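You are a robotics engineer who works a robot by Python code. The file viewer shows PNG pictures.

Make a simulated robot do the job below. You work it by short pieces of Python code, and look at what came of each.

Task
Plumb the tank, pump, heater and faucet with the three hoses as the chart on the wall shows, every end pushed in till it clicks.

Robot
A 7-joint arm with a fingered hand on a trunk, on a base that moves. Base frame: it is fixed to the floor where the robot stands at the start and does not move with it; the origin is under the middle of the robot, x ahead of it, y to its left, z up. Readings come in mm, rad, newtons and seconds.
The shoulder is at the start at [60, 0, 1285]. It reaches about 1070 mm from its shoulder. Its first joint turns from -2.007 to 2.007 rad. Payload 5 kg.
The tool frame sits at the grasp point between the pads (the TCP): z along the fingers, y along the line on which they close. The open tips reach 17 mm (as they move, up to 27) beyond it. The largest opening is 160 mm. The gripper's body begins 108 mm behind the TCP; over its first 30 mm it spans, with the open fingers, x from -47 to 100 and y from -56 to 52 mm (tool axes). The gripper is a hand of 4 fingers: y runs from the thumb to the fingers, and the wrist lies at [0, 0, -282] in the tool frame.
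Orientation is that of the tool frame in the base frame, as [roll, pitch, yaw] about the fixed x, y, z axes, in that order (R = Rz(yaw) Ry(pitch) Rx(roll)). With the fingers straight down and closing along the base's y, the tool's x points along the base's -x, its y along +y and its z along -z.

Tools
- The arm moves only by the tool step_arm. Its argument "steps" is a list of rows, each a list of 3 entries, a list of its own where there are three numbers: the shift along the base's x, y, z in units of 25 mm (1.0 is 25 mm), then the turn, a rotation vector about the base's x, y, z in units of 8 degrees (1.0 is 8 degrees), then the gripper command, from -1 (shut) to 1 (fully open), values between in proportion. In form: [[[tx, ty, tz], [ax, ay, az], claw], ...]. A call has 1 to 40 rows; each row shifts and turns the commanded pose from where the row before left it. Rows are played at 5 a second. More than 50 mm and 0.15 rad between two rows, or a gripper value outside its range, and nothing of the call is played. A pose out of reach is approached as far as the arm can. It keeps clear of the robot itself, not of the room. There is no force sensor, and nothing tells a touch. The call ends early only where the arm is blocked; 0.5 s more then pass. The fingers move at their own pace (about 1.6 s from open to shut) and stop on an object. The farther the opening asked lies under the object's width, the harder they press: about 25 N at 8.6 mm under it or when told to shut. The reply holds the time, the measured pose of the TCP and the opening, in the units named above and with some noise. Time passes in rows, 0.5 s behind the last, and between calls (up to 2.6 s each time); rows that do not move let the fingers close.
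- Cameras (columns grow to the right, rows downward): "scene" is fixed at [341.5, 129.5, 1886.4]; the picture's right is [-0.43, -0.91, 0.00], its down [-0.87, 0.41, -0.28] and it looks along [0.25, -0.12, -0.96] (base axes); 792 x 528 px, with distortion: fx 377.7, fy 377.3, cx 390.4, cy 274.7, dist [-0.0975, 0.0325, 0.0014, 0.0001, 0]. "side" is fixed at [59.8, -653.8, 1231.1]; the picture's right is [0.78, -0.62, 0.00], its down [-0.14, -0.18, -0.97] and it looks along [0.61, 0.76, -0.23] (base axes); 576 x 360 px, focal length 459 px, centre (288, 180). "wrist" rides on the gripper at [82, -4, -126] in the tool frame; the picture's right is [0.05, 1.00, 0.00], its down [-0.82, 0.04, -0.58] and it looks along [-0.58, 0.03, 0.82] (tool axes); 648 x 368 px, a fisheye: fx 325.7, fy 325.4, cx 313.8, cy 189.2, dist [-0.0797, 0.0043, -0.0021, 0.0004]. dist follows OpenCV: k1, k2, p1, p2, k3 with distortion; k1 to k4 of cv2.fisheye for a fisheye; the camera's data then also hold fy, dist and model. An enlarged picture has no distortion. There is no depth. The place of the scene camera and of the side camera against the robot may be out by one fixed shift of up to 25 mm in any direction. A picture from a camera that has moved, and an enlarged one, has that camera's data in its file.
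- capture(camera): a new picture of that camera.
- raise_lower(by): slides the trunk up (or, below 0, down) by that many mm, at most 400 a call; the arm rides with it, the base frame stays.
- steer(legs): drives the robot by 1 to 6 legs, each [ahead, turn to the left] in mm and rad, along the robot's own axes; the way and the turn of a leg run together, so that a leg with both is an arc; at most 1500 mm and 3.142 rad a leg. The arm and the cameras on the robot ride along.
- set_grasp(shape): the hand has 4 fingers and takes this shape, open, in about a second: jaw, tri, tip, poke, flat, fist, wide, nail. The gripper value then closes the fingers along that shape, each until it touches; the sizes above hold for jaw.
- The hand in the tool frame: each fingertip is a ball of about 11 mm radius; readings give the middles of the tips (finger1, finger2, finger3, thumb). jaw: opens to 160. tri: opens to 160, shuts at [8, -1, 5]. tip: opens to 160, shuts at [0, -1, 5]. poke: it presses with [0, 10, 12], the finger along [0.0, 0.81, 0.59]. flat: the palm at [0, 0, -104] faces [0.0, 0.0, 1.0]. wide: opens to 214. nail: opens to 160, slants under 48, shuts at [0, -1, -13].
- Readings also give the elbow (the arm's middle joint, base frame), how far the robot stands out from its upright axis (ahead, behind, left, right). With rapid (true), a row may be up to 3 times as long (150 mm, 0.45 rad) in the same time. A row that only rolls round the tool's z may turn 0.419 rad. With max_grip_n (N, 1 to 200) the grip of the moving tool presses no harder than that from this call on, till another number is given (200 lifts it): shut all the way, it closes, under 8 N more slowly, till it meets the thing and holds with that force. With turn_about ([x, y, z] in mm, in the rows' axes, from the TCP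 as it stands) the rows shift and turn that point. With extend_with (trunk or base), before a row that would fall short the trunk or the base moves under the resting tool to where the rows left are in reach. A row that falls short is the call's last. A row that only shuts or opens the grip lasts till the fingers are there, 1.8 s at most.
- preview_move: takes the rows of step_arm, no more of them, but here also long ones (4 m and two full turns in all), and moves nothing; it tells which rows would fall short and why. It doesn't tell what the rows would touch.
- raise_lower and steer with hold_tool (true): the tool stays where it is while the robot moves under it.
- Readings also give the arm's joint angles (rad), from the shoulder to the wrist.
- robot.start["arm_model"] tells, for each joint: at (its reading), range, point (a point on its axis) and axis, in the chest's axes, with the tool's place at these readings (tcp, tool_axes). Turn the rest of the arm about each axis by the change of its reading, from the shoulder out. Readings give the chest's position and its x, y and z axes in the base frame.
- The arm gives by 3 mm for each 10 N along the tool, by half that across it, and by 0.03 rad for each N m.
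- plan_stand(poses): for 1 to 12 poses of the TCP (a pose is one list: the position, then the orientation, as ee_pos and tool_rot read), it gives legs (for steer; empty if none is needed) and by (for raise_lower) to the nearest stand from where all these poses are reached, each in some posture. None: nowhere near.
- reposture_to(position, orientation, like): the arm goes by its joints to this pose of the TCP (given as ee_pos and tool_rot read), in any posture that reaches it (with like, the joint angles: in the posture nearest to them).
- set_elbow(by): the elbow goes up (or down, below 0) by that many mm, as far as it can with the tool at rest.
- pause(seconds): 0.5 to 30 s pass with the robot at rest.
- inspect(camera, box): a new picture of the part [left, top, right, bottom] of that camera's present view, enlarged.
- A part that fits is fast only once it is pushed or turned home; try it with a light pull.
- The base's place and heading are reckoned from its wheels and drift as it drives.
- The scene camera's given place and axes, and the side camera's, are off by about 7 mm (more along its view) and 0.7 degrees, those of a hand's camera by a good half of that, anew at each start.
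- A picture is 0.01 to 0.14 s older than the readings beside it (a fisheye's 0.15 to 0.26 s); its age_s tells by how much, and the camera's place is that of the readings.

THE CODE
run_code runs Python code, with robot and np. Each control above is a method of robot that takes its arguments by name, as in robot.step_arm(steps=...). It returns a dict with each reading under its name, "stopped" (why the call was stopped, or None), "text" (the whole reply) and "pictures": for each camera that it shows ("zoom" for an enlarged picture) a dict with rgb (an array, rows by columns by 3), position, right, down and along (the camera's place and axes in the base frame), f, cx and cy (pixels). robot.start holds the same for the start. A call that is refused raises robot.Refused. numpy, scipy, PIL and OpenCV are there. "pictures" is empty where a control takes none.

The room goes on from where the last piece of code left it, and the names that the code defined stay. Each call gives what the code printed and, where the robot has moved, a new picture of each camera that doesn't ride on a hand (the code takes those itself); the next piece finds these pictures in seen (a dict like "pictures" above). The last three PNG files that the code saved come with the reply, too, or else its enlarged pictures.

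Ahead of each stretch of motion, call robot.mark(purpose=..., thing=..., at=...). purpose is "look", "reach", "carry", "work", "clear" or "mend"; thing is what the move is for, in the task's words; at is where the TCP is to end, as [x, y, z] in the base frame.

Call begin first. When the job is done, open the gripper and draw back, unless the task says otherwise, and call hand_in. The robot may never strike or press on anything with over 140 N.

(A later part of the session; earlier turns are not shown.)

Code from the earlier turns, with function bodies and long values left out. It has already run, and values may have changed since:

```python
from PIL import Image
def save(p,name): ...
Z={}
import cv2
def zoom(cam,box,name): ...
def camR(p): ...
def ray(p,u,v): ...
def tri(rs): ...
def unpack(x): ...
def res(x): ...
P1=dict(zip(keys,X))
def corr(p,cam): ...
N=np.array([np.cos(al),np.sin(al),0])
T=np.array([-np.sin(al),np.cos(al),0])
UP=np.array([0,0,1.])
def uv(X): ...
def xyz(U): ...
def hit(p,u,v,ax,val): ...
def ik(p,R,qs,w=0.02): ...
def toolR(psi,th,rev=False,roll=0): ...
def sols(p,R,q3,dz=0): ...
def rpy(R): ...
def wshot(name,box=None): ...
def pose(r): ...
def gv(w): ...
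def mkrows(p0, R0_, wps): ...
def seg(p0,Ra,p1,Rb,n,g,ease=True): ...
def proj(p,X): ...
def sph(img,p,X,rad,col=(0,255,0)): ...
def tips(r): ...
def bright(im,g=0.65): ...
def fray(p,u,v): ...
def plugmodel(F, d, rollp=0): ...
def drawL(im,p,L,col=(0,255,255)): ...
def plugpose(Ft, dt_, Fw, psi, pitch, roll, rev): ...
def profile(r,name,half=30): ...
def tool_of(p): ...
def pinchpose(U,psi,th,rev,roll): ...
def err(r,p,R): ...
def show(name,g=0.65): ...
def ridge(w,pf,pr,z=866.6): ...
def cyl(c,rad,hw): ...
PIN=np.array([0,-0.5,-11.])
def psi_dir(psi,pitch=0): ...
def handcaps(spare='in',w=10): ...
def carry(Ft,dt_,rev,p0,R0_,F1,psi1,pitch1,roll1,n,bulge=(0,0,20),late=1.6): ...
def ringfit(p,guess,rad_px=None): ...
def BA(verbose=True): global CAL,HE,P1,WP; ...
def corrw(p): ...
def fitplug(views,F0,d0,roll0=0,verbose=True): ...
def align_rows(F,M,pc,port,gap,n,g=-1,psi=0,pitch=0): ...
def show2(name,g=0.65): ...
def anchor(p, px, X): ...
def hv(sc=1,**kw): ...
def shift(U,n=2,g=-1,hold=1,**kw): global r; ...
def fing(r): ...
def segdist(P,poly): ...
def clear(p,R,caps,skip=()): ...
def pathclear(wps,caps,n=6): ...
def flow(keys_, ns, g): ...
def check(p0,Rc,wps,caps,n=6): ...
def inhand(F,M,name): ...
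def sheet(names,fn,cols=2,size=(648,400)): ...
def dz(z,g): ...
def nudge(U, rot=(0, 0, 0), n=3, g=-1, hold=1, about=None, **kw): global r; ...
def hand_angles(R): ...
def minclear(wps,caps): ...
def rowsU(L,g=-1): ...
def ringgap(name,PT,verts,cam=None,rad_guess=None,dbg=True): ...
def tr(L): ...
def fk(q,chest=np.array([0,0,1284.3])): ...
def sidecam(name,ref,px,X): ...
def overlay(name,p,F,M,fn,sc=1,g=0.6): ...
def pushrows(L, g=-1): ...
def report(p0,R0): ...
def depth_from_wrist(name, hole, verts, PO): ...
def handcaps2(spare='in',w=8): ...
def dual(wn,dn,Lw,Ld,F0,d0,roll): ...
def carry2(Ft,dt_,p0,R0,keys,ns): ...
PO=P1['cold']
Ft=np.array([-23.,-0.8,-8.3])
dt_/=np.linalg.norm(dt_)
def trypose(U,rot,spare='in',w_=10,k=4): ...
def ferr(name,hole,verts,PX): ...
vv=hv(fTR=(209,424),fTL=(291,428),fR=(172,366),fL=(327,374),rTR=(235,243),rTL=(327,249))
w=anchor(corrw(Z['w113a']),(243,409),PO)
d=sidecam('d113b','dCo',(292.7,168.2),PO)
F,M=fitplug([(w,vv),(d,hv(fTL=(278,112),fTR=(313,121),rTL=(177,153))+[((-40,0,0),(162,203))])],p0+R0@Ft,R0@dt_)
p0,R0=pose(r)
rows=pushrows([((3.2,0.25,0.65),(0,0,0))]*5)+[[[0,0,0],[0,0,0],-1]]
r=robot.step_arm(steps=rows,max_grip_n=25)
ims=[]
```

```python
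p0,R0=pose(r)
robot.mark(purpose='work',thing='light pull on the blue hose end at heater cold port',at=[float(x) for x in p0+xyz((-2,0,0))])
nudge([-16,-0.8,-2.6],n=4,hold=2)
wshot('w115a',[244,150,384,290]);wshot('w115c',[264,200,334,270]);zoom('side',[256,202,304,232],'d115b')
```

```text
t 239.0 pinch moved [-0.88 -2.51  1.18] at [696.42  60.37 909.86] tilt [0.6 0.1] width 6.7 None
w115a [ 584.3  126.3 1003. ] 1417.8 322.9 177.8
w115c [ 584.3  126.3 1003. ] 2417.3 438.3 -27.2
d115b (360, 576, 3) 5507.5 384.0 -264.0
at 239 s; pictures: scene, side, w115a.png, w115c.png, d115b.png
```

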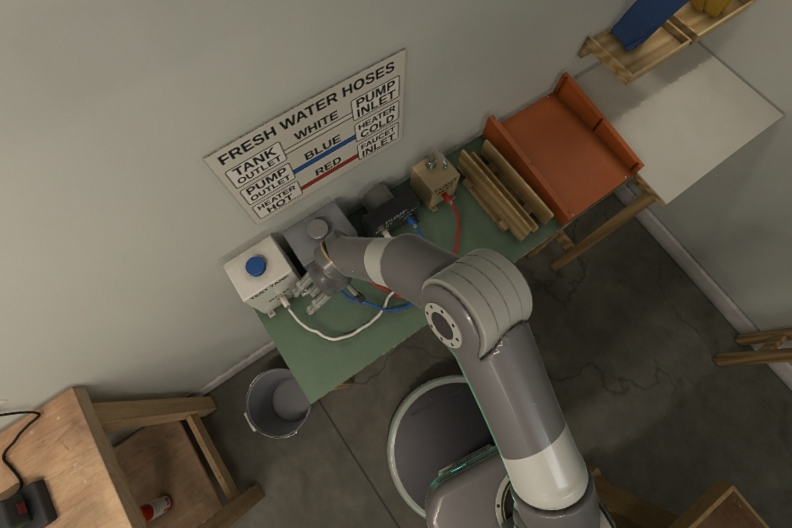

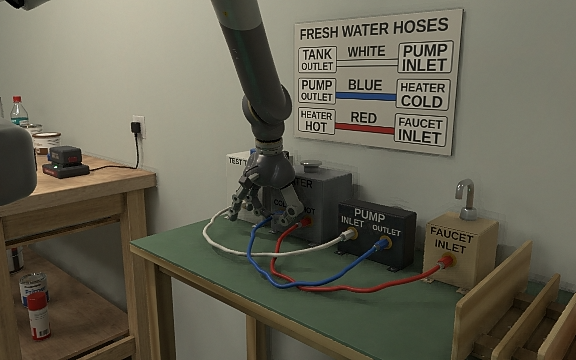

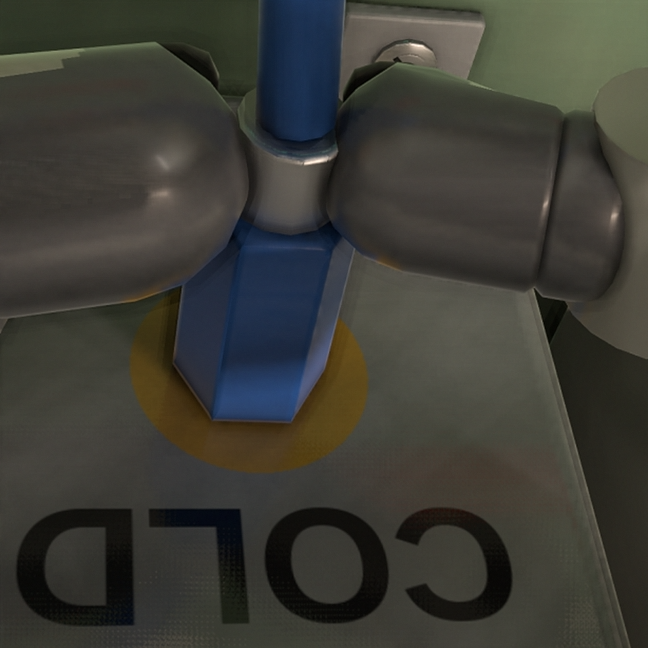

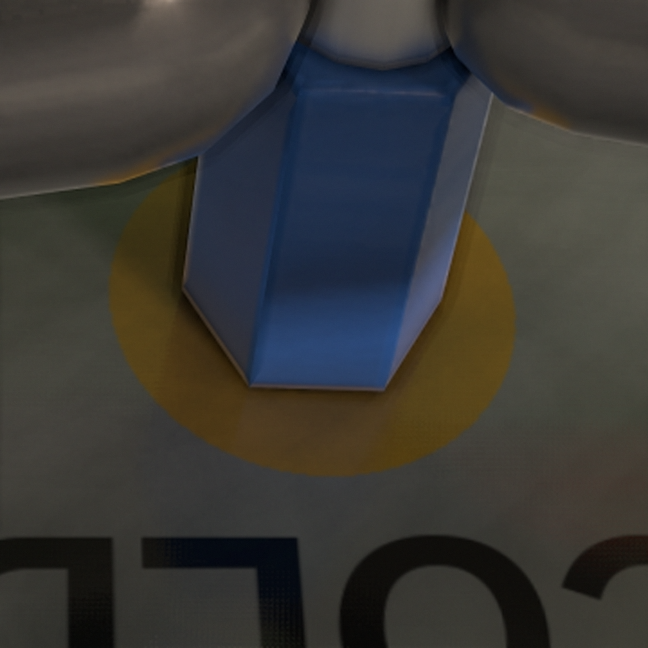

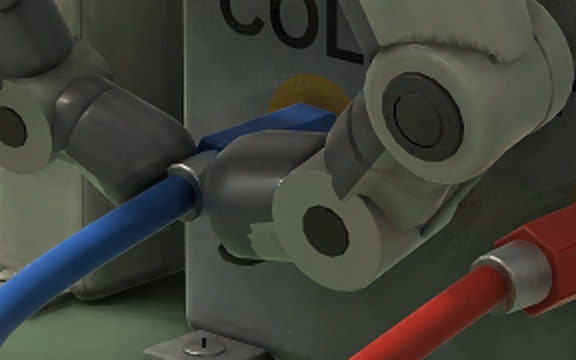

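```python
print(ringgap('w115c',PO,[(184,290),(250,387),(385,390),(442,299)]))
p0,R0=pose(r)
c0=p0+R0@PIN
steps=[((2.5,0.5,0),gv(22)),((-2,0,8),gv(23)),((-5,0,16),gv(24)),((-12,0,24),gv(30)),((-20,2,30),gv(60)),((-26,4,32),gv(100)),((-28,5,30),gv(140)),((-24,4,24),1),((-14,2,14),1),((-5,1,5),1)]
c=c0+xyz((-5,0,0))*0;wps=[]
for u,g in steps:
    c=c+xyz(u);wps.append((c-R0@PIN,R0,g))
    w_=(g+1)*80
    o=clear(c-R0@PIN,R0,handcaps2('out',min(w_,60)));s=sorted(o.items(),key=lambda x:x[1])[:3];print(np.round(uv(c)),round(w_),[(a,round(float(b),1)) for a,b in s])
rows=mkrows(p0,R0,wps)
print(robot.preview_move(steps=rows)['text'][:600])
```

```text
w115c ring n 67 centre off [ 0.   -1.55 -0.92] r 14.35 rms 0.00
-1.0:[9.1 8.4 8.3 9.4]; -0.5:[9.1 8.7 8.5 9.3]; 0.0:[9.2 9.  8.7 9.1]; 0.5:[9.2 9.3 9.  9. ]; 1.0:[9.3 9.7 9.2 8.9]; 1.5:[ 9.4 10.   9.5  8.8]; 2.0:[ 9.5 10.3  9.7  8.7]; 2.5:[ 9.6 10.6 10.   8.6]
[314.53 297.59]
[699.  61. 910.] 22 [(('thumb', 'red'), 5.6), (('spare+30', 'white'), 6.7), (('palm', 'heater'), 7.1)]
[697.  61. 918.] 23 [(('thumb', 'red'), 9.6), (('spare-30', 'tank'), 13.0), (('palm', 'heater'), 13.5)]
[692.  61. 934.] 24 [(('spare-30', 'tank'), 18.0), (('thumb', 'red'), 18.3), (('thumb', 'heater'), 19.9)]
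[680.  61. 958.] 30 [(('spare-30', 'tank'), 30.0), (('thumb', 'heater'), 31.5), (('thumb', 'red'), 36.1)]
[660.  63. 988.] 60 [(('thumb', 'heater'), 49.5), (('spare-30', 'tank'), 50.0), (('thumb', 'red'), 62.1)]
[ 634.   67. 1020.] 100 [(('thumb', 'heater'), 75.8), (('spare-30', 'tank'), 77.4), (('f2', 'heater'), 94.0)]
[ 606.   72. 1050.] 140 [(('thumb', 'heater'), 109.2), (('spare-30', 'tank'), 112.8), (('f2', 'tank'), 125.3)]
[ 582.   76. 1074.] 160 [(('thumb', 'heater'), 140.1), (('spare-30', 'tank'), 144.5), (('f2', 'tank'), 154.3)]
[ 568.   78. 1088.] 160 [(('thumb', 'heater'), 158.6), (('spare-30', 'tank'), 163.4), (('f2', 'tank'), 172.0)]
[ 563.   79. 1093.] 160 [(('thumb', 'heater'), 165.3), (('spare-30', 'tank'), 170.2), (('f2', 'tank'), 178.4)]
every row is in reach
fingertips at the last pose, as now bent (base frame): [[485.0, 255.0, 1082.0], [535.0, 181.0, 1095.0], [542.0, 269.0, 1094.0], [543.0, 152.0, 1094.0]]
at 239 s; pictures: scene, side
```

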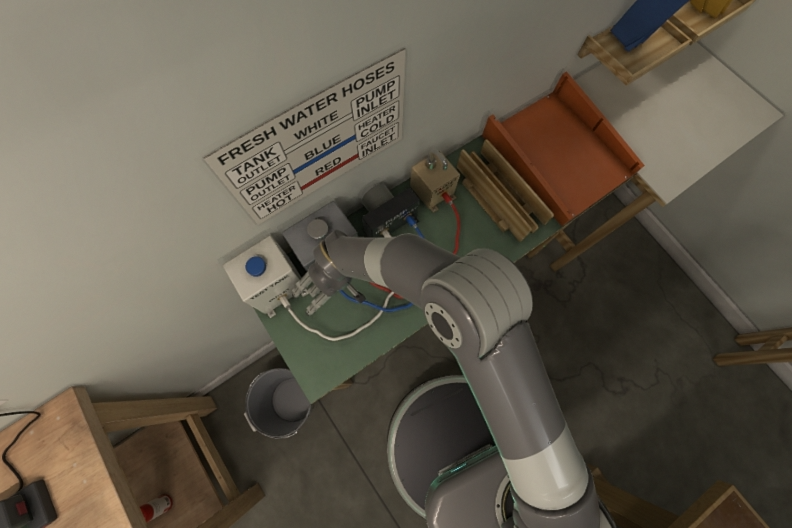

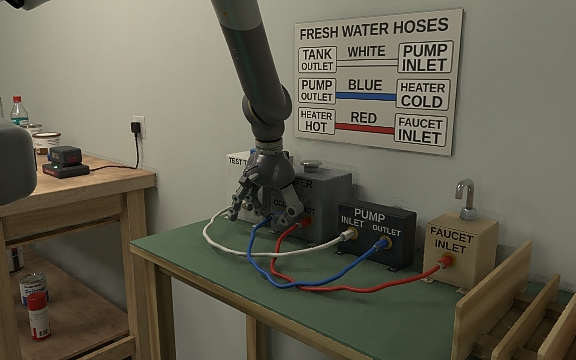

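```python
sc_=corr(seen['side'],'side') if 'side' in seen else None
pic=robot.capture(camera='side')['pictures']['side'];sc_=corr(pic,'side')
ims=[]
for k in ('pin','pout','fau','hot'):
    x,y=proj(sc_,P1[k]-10*N);b=[int(x-20),int(y-13),int(x+20),int(y+12)]
    q=robot.inspect(camera='side',box=b)['pictures']['zoom'];Z['fin_'+k]=q;print(k,b,q['rgb'].shape)
    im=cv2.resize(q['rgb'],None,fx=1.3,fy=1.3,interpolation=cv2.INTER_CUBIC);im=np.clip(im*1.35,0,255).astype(np.uint8);cv2.putText(im,k,(5,25),cv2.FONT_HERSHEY_SIMPLEX,0.8,(255,255,255),2);ims.append(im)
Image.fromarray(np.vstack([np.hstack(ims[:2]),np.hstack(ims[2:])])).save('cmp.png')
```

```text
pin [329, 221, 369, 246] (360, 576, 3)
pout [362, 230, 402, 255] (360, 576, 3)
fau [426, 248, 466, 273] (360, 576, 3)
hot [285, 209, 325, 234] (360, 576, 3)
at 239 s; pictures: cmp.png
```

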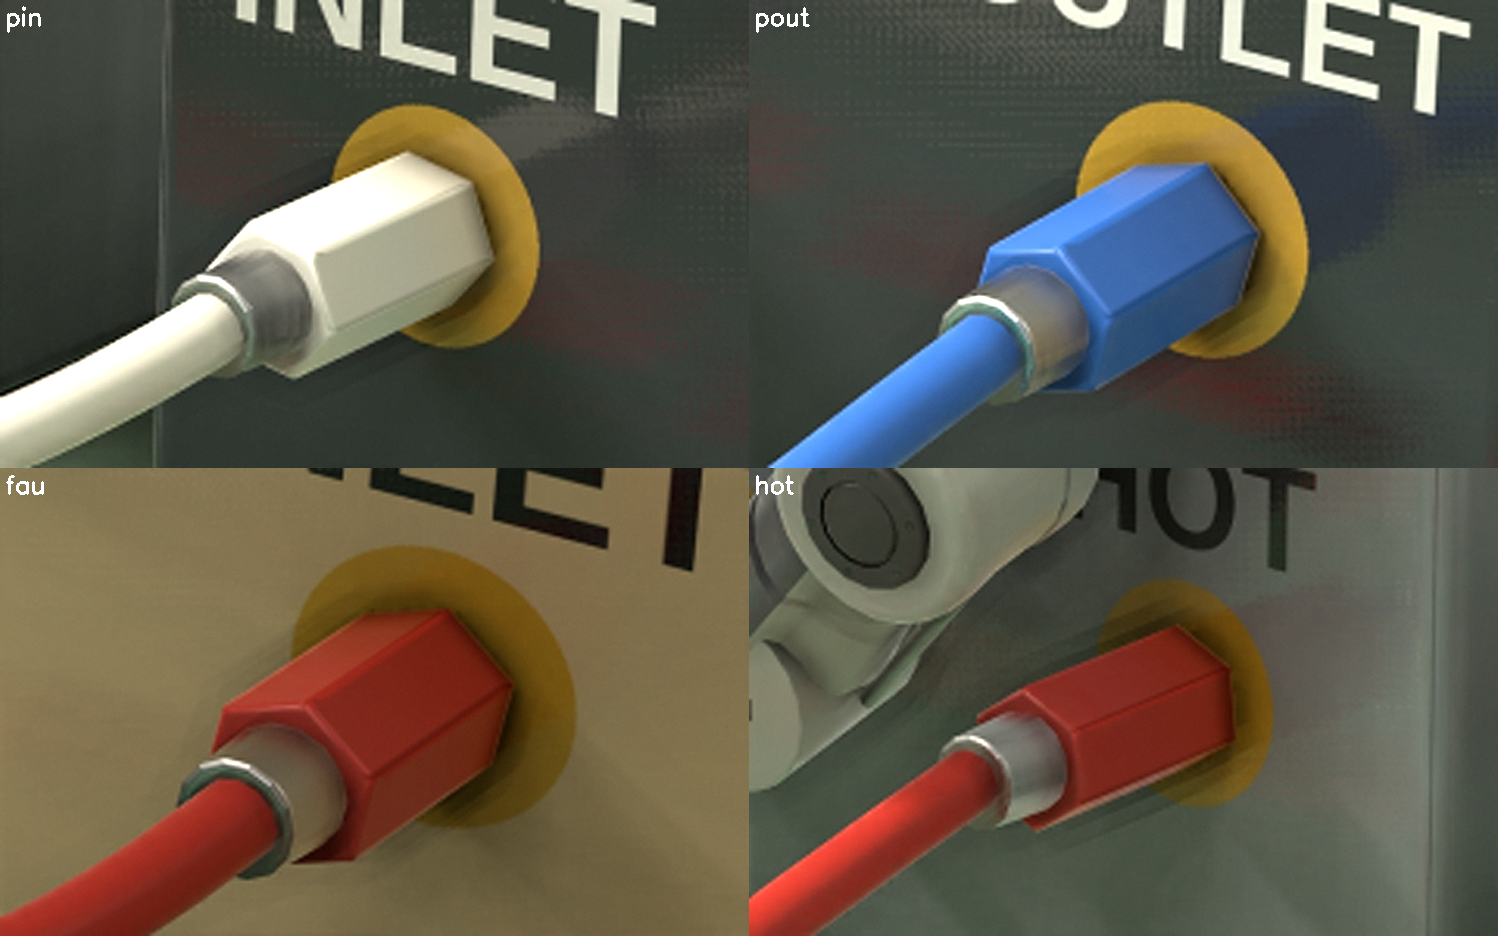

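```python
V={'pin':[(408,151),(472,183),(494,259),(449,305)],'pout':[(396,165),(460,165),(509,235),(492,303)],'fau':[(368,146),(447,141),(513,217),(495,293)],'hot':[(431,157),(479,200),(485,270)]}
for k,v in V.items():
    try: ringgap('fin_'+k,P1[k],[(a/1.3,b/1.3) for a,b in v],cam='side')
    except Exception as ex: print(k,ex)
```

```text
fin_pin ring n 68 centre off [ 0.   -0.22  0.1 ] r 14.19 rms 0.04
-1.0:[8.7 7.2 7.9 9.4]; -0.5:[8.7 7.6 8.2 9.3]; 0.0:[8.7 7.9 8.5 9.2]; 0.5:[8.8 8.3 8.7 9.1]; 1.0:[8.9 8.7 9.  9. ]; 1.5:[9.  9.1 9.3 8.9]; 2.0:[9.1 9.5 9.6 8.8]; 2.5:[9.2 9.9 9.9 8.8]
fin_pout ring n 69 centre off [ 0.    0.24 -0.01] r 14.13 rms 0.03
-1.0:[8.3 7.4 7.6 9.2]; -0.5:[8.2 7.7 7.9 9.2]; 0.0:[8.1 7.9 8.3 9.3]; 0.5:[8.1 8.2 8.6 9.3]; 1.0:[8.1 8.5 8.9 9.4]; 1.5:[8.  8.8 9.2 9.4]; 2.0:[8.1 9.1 9.5 9.5]; 2.5:[8.1 9.4 9.9 9.6]
fin_fau ring n 69 centre off [ 0.   -0.16  0.13] r 13.99 rms 0.03
-1.0:[8.8 7.7 7.6 8.8]; -0.5:[8.8 7.9 7.9 8.8]; 0.0:[8.7 8.2 8.1 8.8]; 0.5:[8.7 8.4 8.4 8.8]; 1.0:[8.7 8.6 8.6 8.9]; 1.5:[8.7 8.9 8.9 8.9]; 2.0:[8.7 9.1 9.2 8.9]; 2.5:[8.7 9.4 9.4 9. ]
fin_hot ring n 70 centre off [ 0.   -0.34  0.2 ] r 14.13 rms 0.03
-1.0:[8.1 7.5 8.6]; -0.5:[8.2 8.  8.8]; 0.0:[8.4 8.5 9.1]; 0.5:[8.6 8.9 9.3]; 1.0:[8.8 9.4 9.6]; 1.5:[ 9.1  9.9 10. ]; 2.0:[ 9.3 10.3 10.3]; 2.5:[ 9.6 10.8 10.6]
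at 239 s; pictures: none, as the robot has not moved
```

```python
robot.mark(purpose='clear',thing='blue hose end at heater cold port',at=[float(x) for x in wps[-1][0]])
p0,R0=pose(r)
r=robot.step_arm(steps=rows);report(p0,R0)
pic=robot.capture(camera='side')['pictures']['side'];sc_=corr(pic,'side')
ims=[]
for k in ('tank','cold','hot','pin','pout','fau'):
    x,y=proj(sc_,P1[k]-10*N);b=[int(x-20),int(y-13),int(x+20),int(y+12)]
    q=robot.inspect(camera='side',box=b)['pictures']['zoom'];Z['fin_'+k]=q
    im=cv2.resize(q['rgb'],None,fx=1.3,fy=1.3,interpolation=cv2.INTER_CUBIC);im=np.clip(im*1.35,0,255).astype(np.uint8);cv2.putText(im,k,(5,25),cv2.FONT_HERSHEY_SIMPLEX,0.8,(255,255,255),2);ims.append(im)
Image.fromarray(np.vstack([np.hstack(ims[i:i+2]) for i in (0,2,4)])).save('cmp.png')
zoom('side',[190,140,510,340],'final_side');wshot('final_wrist')
```

```text
t 241.5 pinch moved [-138.7    21.74  183.6 ] at [ 557.72   82.12 1093.46] tilt [0.  0.1] w 157.9 None
hand heading 6.6 lean 11.3 roll 6.4  y-axis yaw 7.9
final_side (360, 576, 3) 826.1 176.4 72.0
final_wrist [ 445.3  126.5 1186.5] 325.7 313.8 189.2
at 241 s; pictures: scene, side, cmp.png, final_side.png, final_wrist.png
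```

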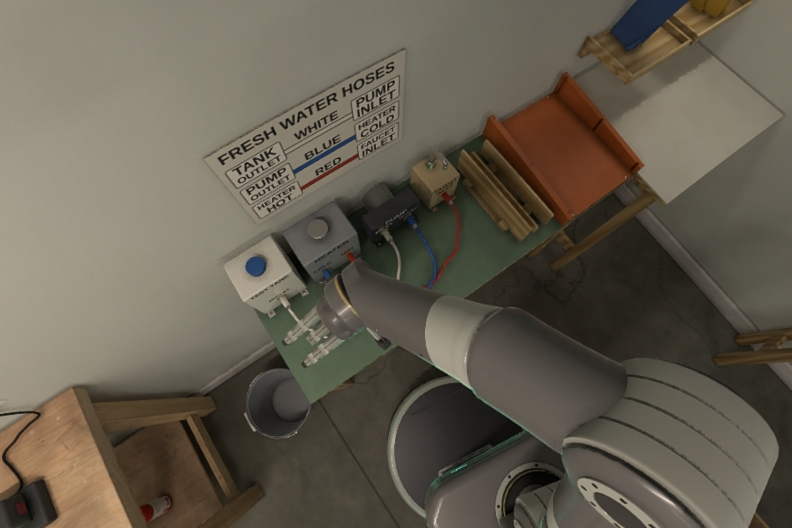

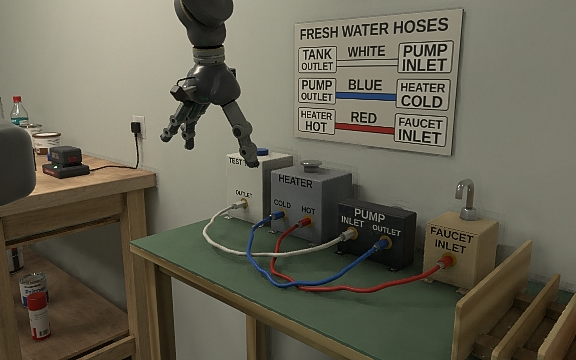

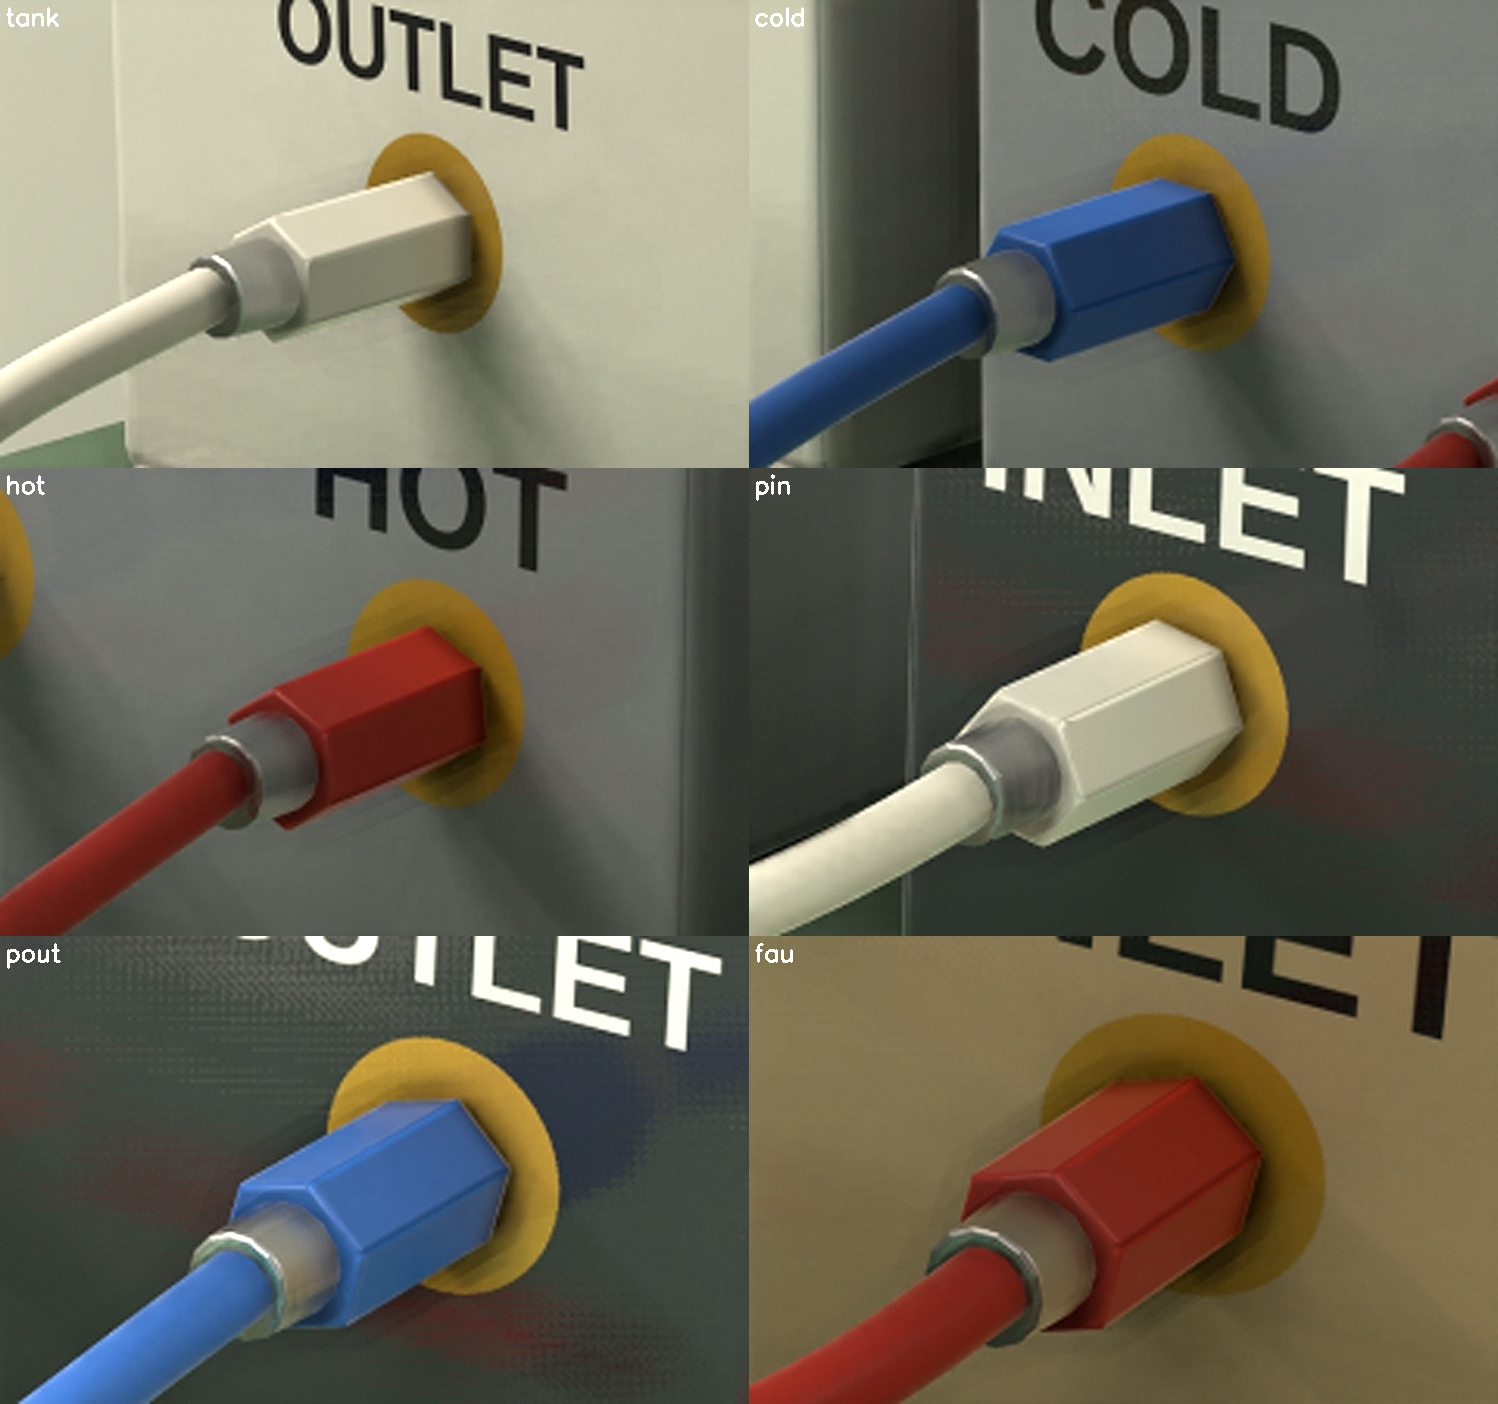

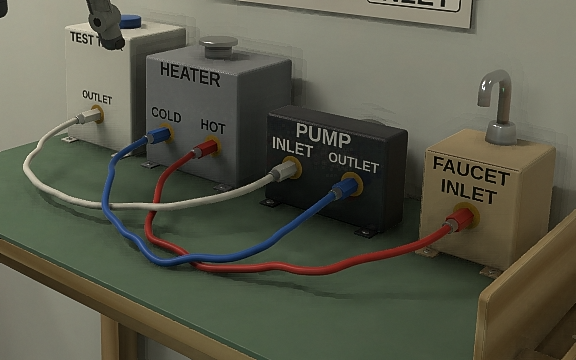

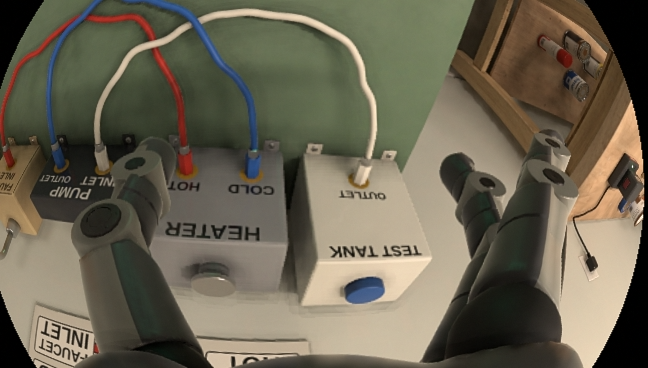

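```python
pic=robot.capture(camera='scene')['pictures']['scene'];s_c=corr(pic,'scene')
def projd(p,X):
    v=camR(p).T@(X-p['position']);x,y=v[:2]/v[2];k=[-0.0975,0.0325,0.0014,0.0001];r2=x*x+y*y;f=1+k[0]*r2+k[1]*r2*r2
    return np.array([377.7*(x*f+2*k[2]*x*y+k[3]*(r2+2*x*x))+390.4,377.3*(y*f+k[2]*(r2+2*y*y)+2*k[3]*x*y)+274.7])
ims=[]
for k in ('tank','cold','hot','pin','pout','fau'):
    x,y=projd(s_c,P1[k]-10*N);b=[int(x-13),int(y-13),int(x+13),int(y+13)]
    q=robot.inspect(camera='scene',box=b)['pictures']['zoom'];Z['top_'+k]=q;print(k,b,q['rgb'].shape,q['f'])
    im=cv2.resize(q['rgb'],(500,500),interpolation=cv2.INTER_CUBIC);im=np.clip(im*1.35,0,255).astype(np.uint8);cv2.putText(im,k,(5,25),cv2.FONT_HERSHEY_SIMPLEX,0.8,(255,255,255),2);ims.append(im)
Image.fromarray(np.vstack([np.hstack(ims[i:i+3]) for i in (0,3)])).save('cmp.png')
ims=[]
for k,(x,y) in dict(tank=(361,176),cold=(253,168),hot=(186,166),pin=(102,163),pout=(57,160),fau=(14,160)).items():
    b=[max(int(x-20),0),int(y-20),max(int(x-20),0)+40,int(y+20)]
    q=robot.inspect(camera='wrist',box=b)['pictures']['zoom'];Z['wr_'+k]=q;print(k,b,q['rgb'].shape,q['f'])
    im=cv2.resize(q['rgb'],(500,500),interpolation=cv2.INTER_CUBIC);im=np.clip(im*1.2,0,255).astype(np.uint8);cv2.putText(im,k,(5,25),cv2.FONT_HERSHEY_SIMPLEX,0.8,(255,255,255),2);ims.append(im)
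Image.fromarray(np.vstack([np.hstack(ims[i:i+3]) for i in (0,3)])).save('cmp2.png')
```

```text
tank [270, 287, 296, 313] (524, 792, 3) 5301.4
cold [313, 259, 339, 285] (524, 792, 3) 5301.4
hot [337, 244, 363, 270] (524, 792, 3) 5301.4
pin [373, 221, 399, 247] (524, 792, 3) 5301.4
pout [396, 206, 422, 232] (524, 792, 3) 5301.4
fau [432, 183, 458, 209] (524, 792, 3) 5301.4
tank [341, 156, 381, 196] (648, 648, 3) 2417.3
cold [233, 148, 273, 188] (648, 648, 3) 2417.3
hot [166, 146, 206, 186] (648, 648, 3) 2417.3
pin [82, 143, 122, 183] (648, 648, 3) 2417.3
pout [37, 140, 77, 180] (648, 648, 3) 1847.7
fau [0, 140, 40, 180] (648, 648, 3) 1177.3
at 241 s; pictures: cmp.png, cmp2.png
```

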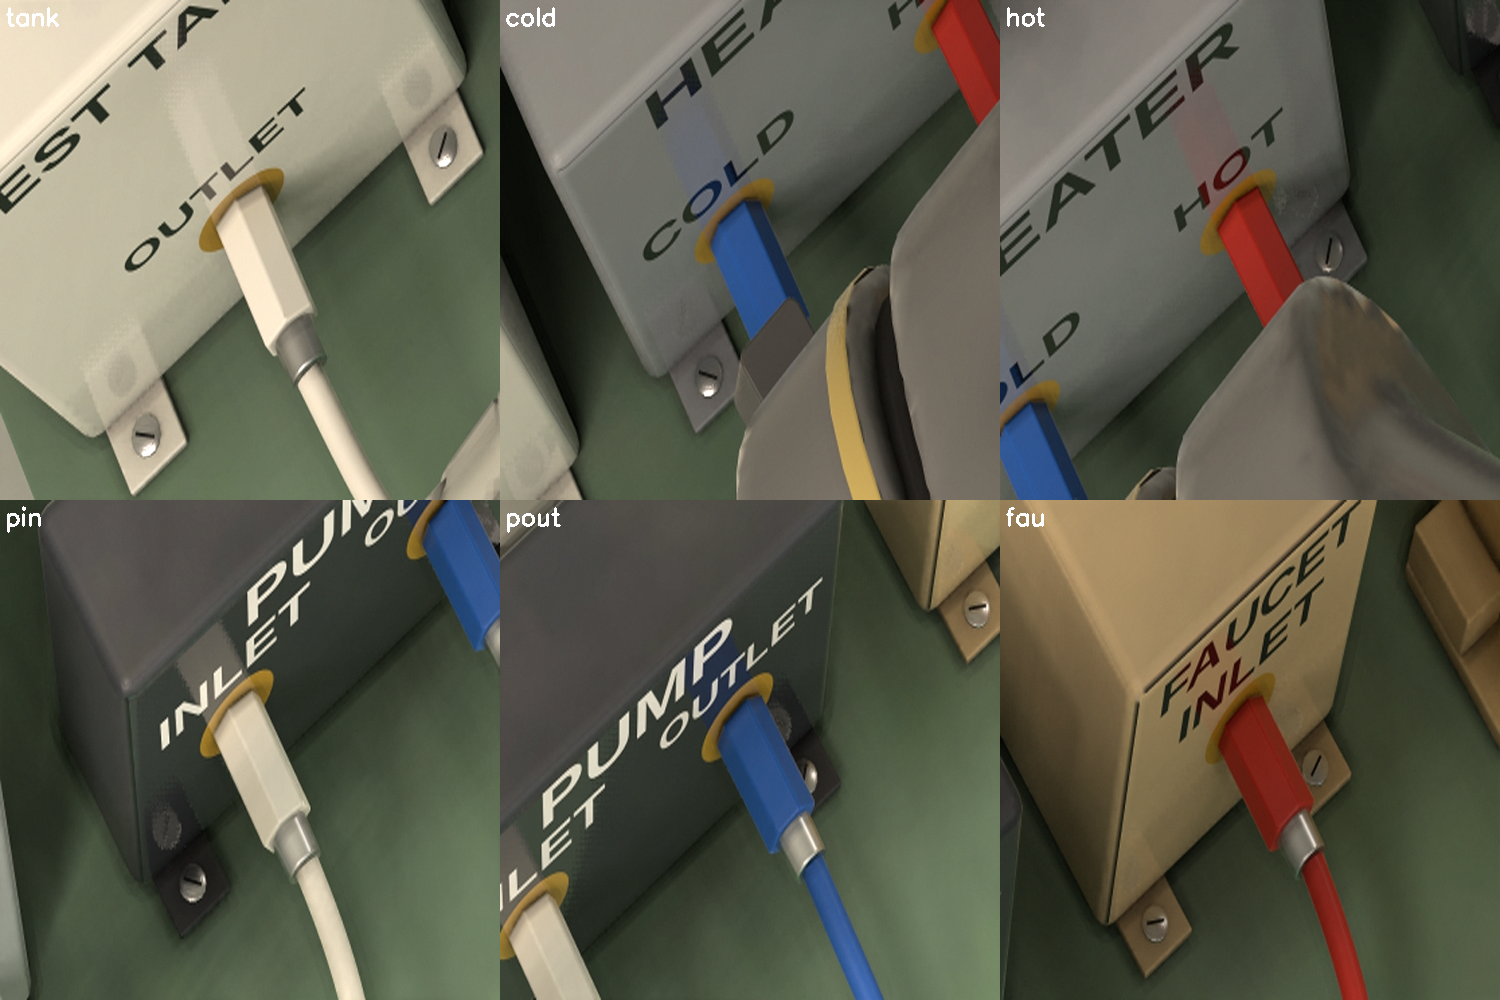

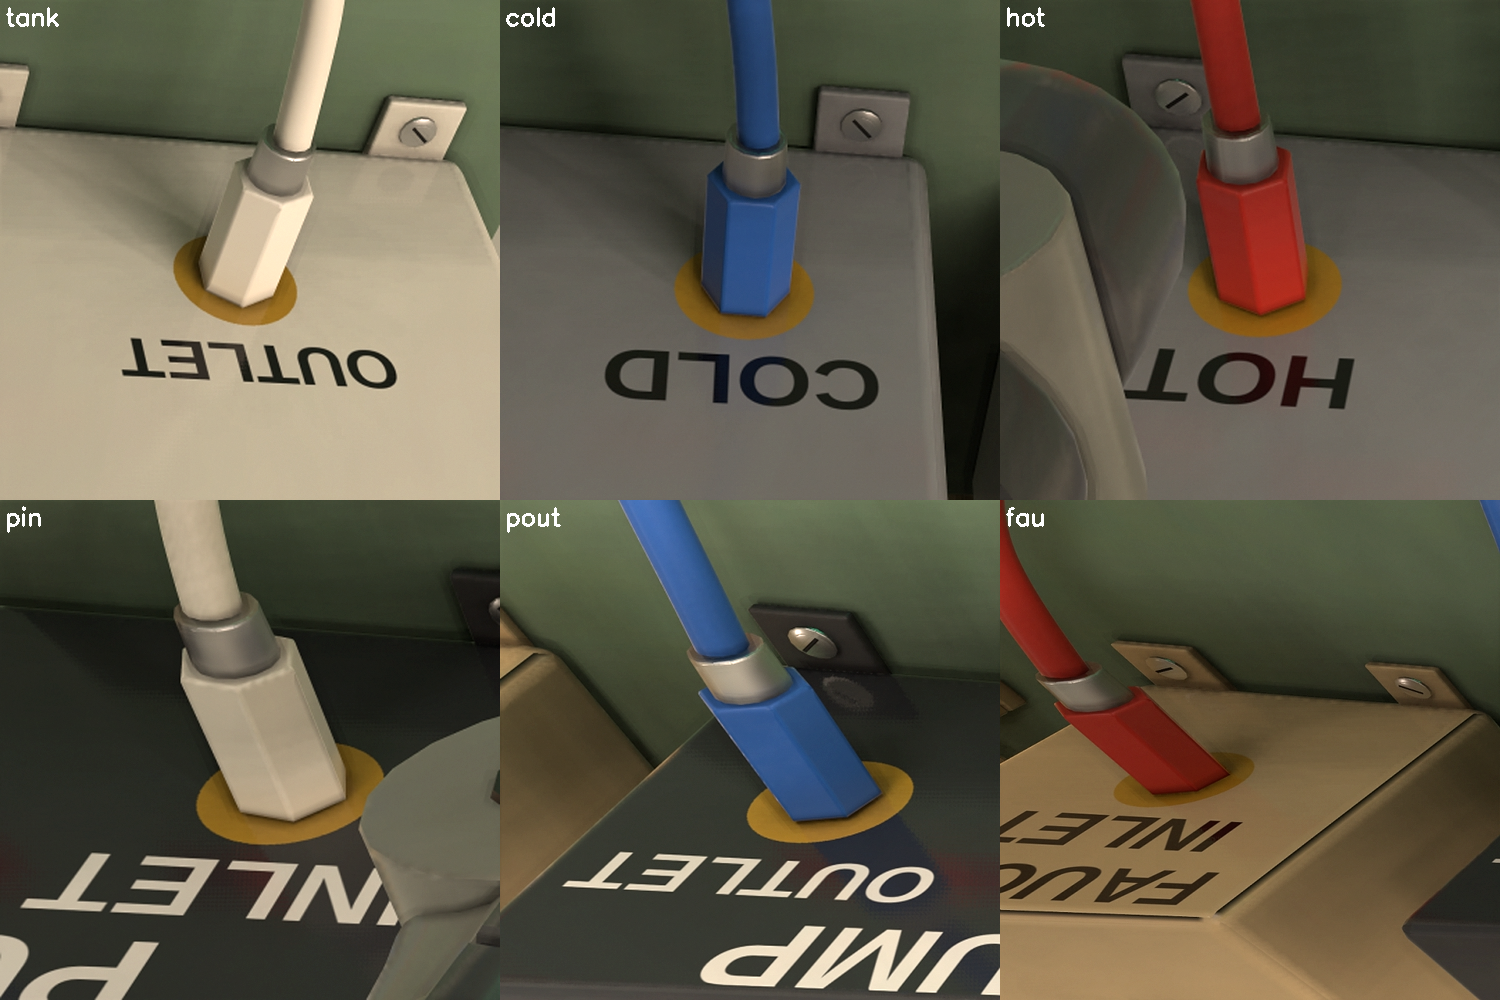

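```python
ims=[]
for k in ('tank','cold','hot','pin','pout','fau'):
    p=Z['top_'+k];w=corr(p,'scene')
    hsv=cv2.cvtColor(p['rgb'],cv2.COLOR_RGB2HSV).astype(int)
    m=((hsv[...,0]>14)&(hsv[...,0]<28)&(hsv[...,1]>150)&(hsv[...,2]>60)).astype(np.uint8)
    c=proj(w,P1[k]);yy,xx=np.mgrid[:m.shape[0],:m.shape[1]];m[(xx-c[0])**2+(yy-c[1])**2>100**2]=0
    a=np.deg2rad(np.arange(0,360,3));ring=lambda rad,g=0:np.array([proj(w,P1[k]-g*N+rad*(np.cos(t)*T+np.sin(t)*UP)) for t in a])
    # place the ring by its yellow pixels: upper half band of the ring
    band=np.vstack([ring(q)[(a<np.pi*1.05)|(a>np.pi*1.95)] for q in (12,13,13.8)]);outer=np.vstack([ring(q) for q in (15.2,16)])
    mf=cv2.GaussianBlur(m.astype(np.float32),(0,0),0.8);best=None
    for dx in np.arange(-14,14.1,0.5):
        for dy in np.arange(-14,14.1,0.5):
            f=lambda P:cv2.remap(mf,(P[None,:,0]+dx).astype(np.float32),(P[None,:,1]+dy).astype(np.float32),cv2.INTER_LINEAR).mean()
            s=f(band)-1.5*f(outer)
            if best is None or s>best[0]: best=(s,dx,dy)
    sh=np.array(best[1:]);print(k,np.round(best,2))
    S=3;x0,y0=int(c[0]+sh[0]-85),int(c[1]+sh[1]-75);im=cv2.resize(np.clip(p['rgb'][y0:y0+165,x0:x0+170]*1.4,0,255).astype(np.uint8),None,fx=S,fy=S,interpolation=cv2.INTER_CUBIC)
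    for P,col in ((ring(14.3),(255,255,255)),(ring(9.1)[a<=np.pi],(0,255,0)),(ring(9.1,1.5)[a<=np.pi],(255,0,255))):
        for q in P[::2]: cv2.circle(im,tuple(np.round((q+sh-[x0,y0]+0.5)*S-0.5).astype(int).tolist()),1,col,-1)
    cv2.putText(im,k,(5,25),cv2.FONT_HERSHEY_SIMPLEX,0.8,(255,255,255),2);ims.append(im)
Image.fromarray(np.vstack([np.hstack(ims[i:i+3]) for i in (0,3)])).save('cmp.png')
zoom('side',[285,0,475,165],'chart_final')
a0=robot.start['pictures']['scene']['rgb'];a1=robot.capture(camera='scene')['pictures']['scene']['rgb']
b0=robot.start['pictures']['side']['rgb'];b1=robot.capture(camera='side')['pictures']['side']['rgb']
Image.fromarray(np.vstack([np.hstack([a0,a1]),cv2.resize(np.hstack([b0,b1]),(1584,495))])).save('cmp2.png')
```

```text
tank [0.65 2.5  1.5 ]
cold [0.63 2.   1.  ]
hot [0.92 1.5  0.5 ]
pin [0.6 1.5 0.5]
pout [0.75 1.   3.5 ]
fau [ 0.95  1.5  -1.5 ]
chart_final (360, 576, 3) 1001.4 87.3 392.7
at 241 s; pictures: cmp.png, chart_final.png, cmp2.png
```

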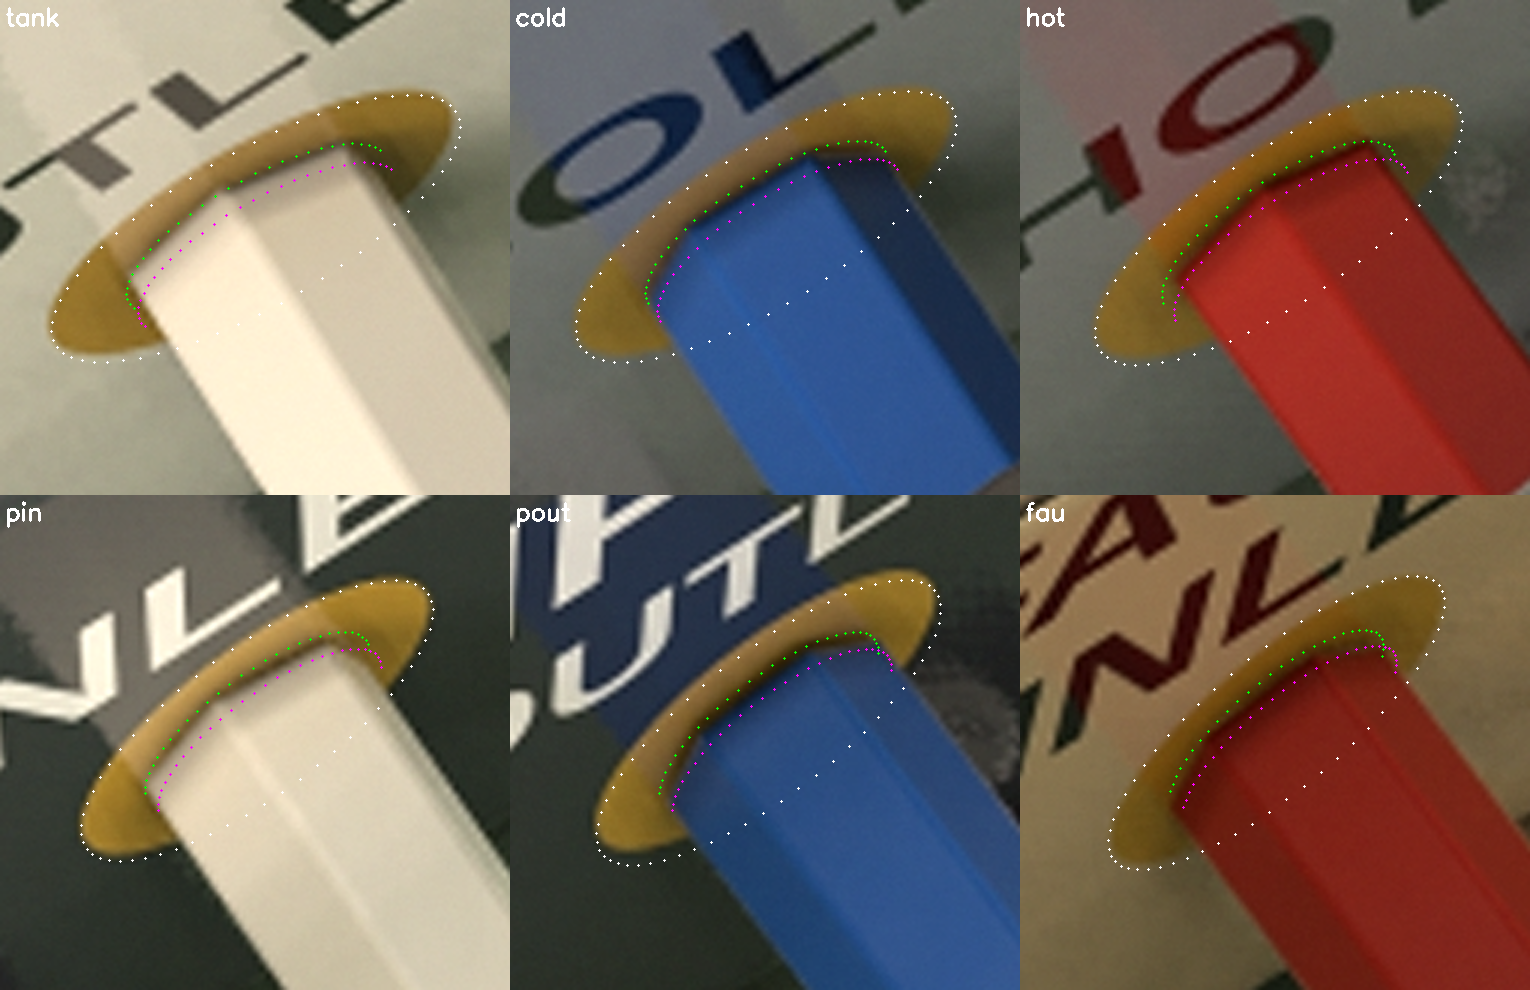

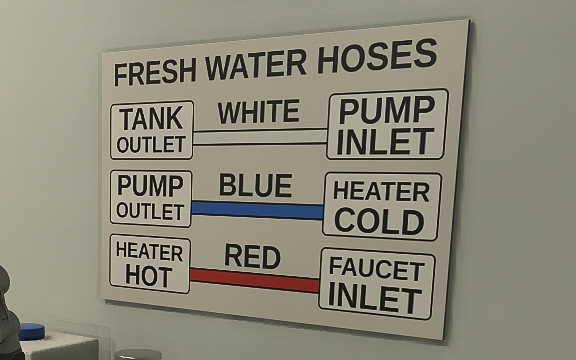

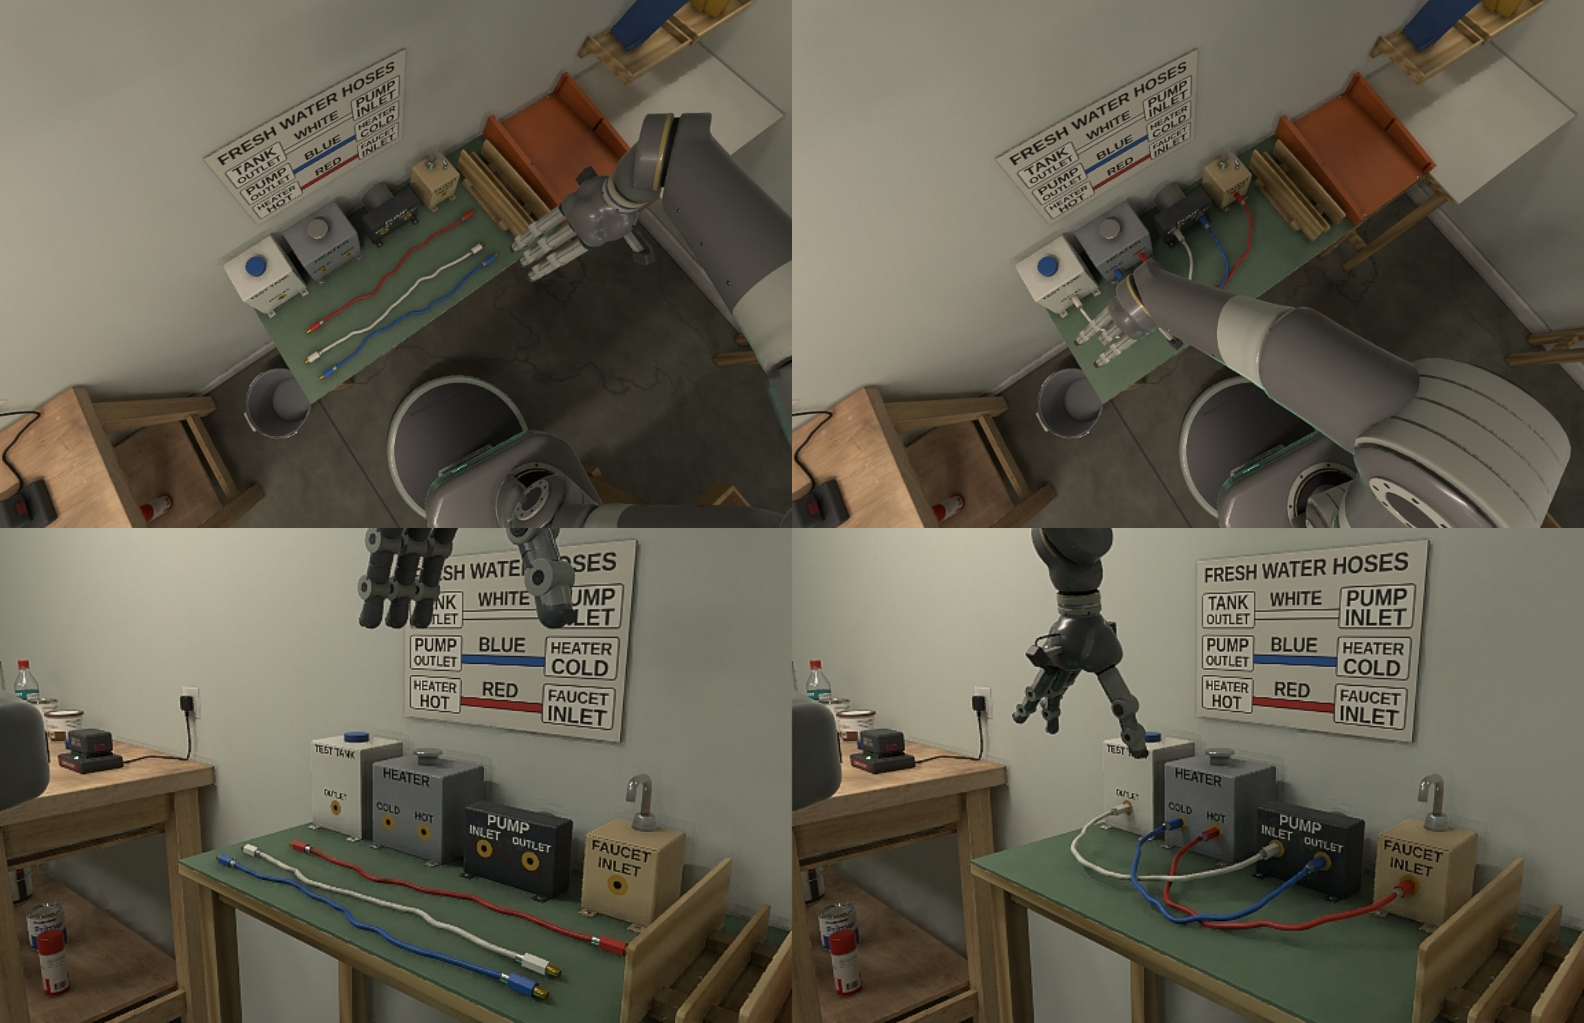

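Request:
hand_in()

```text
Handed in.
```

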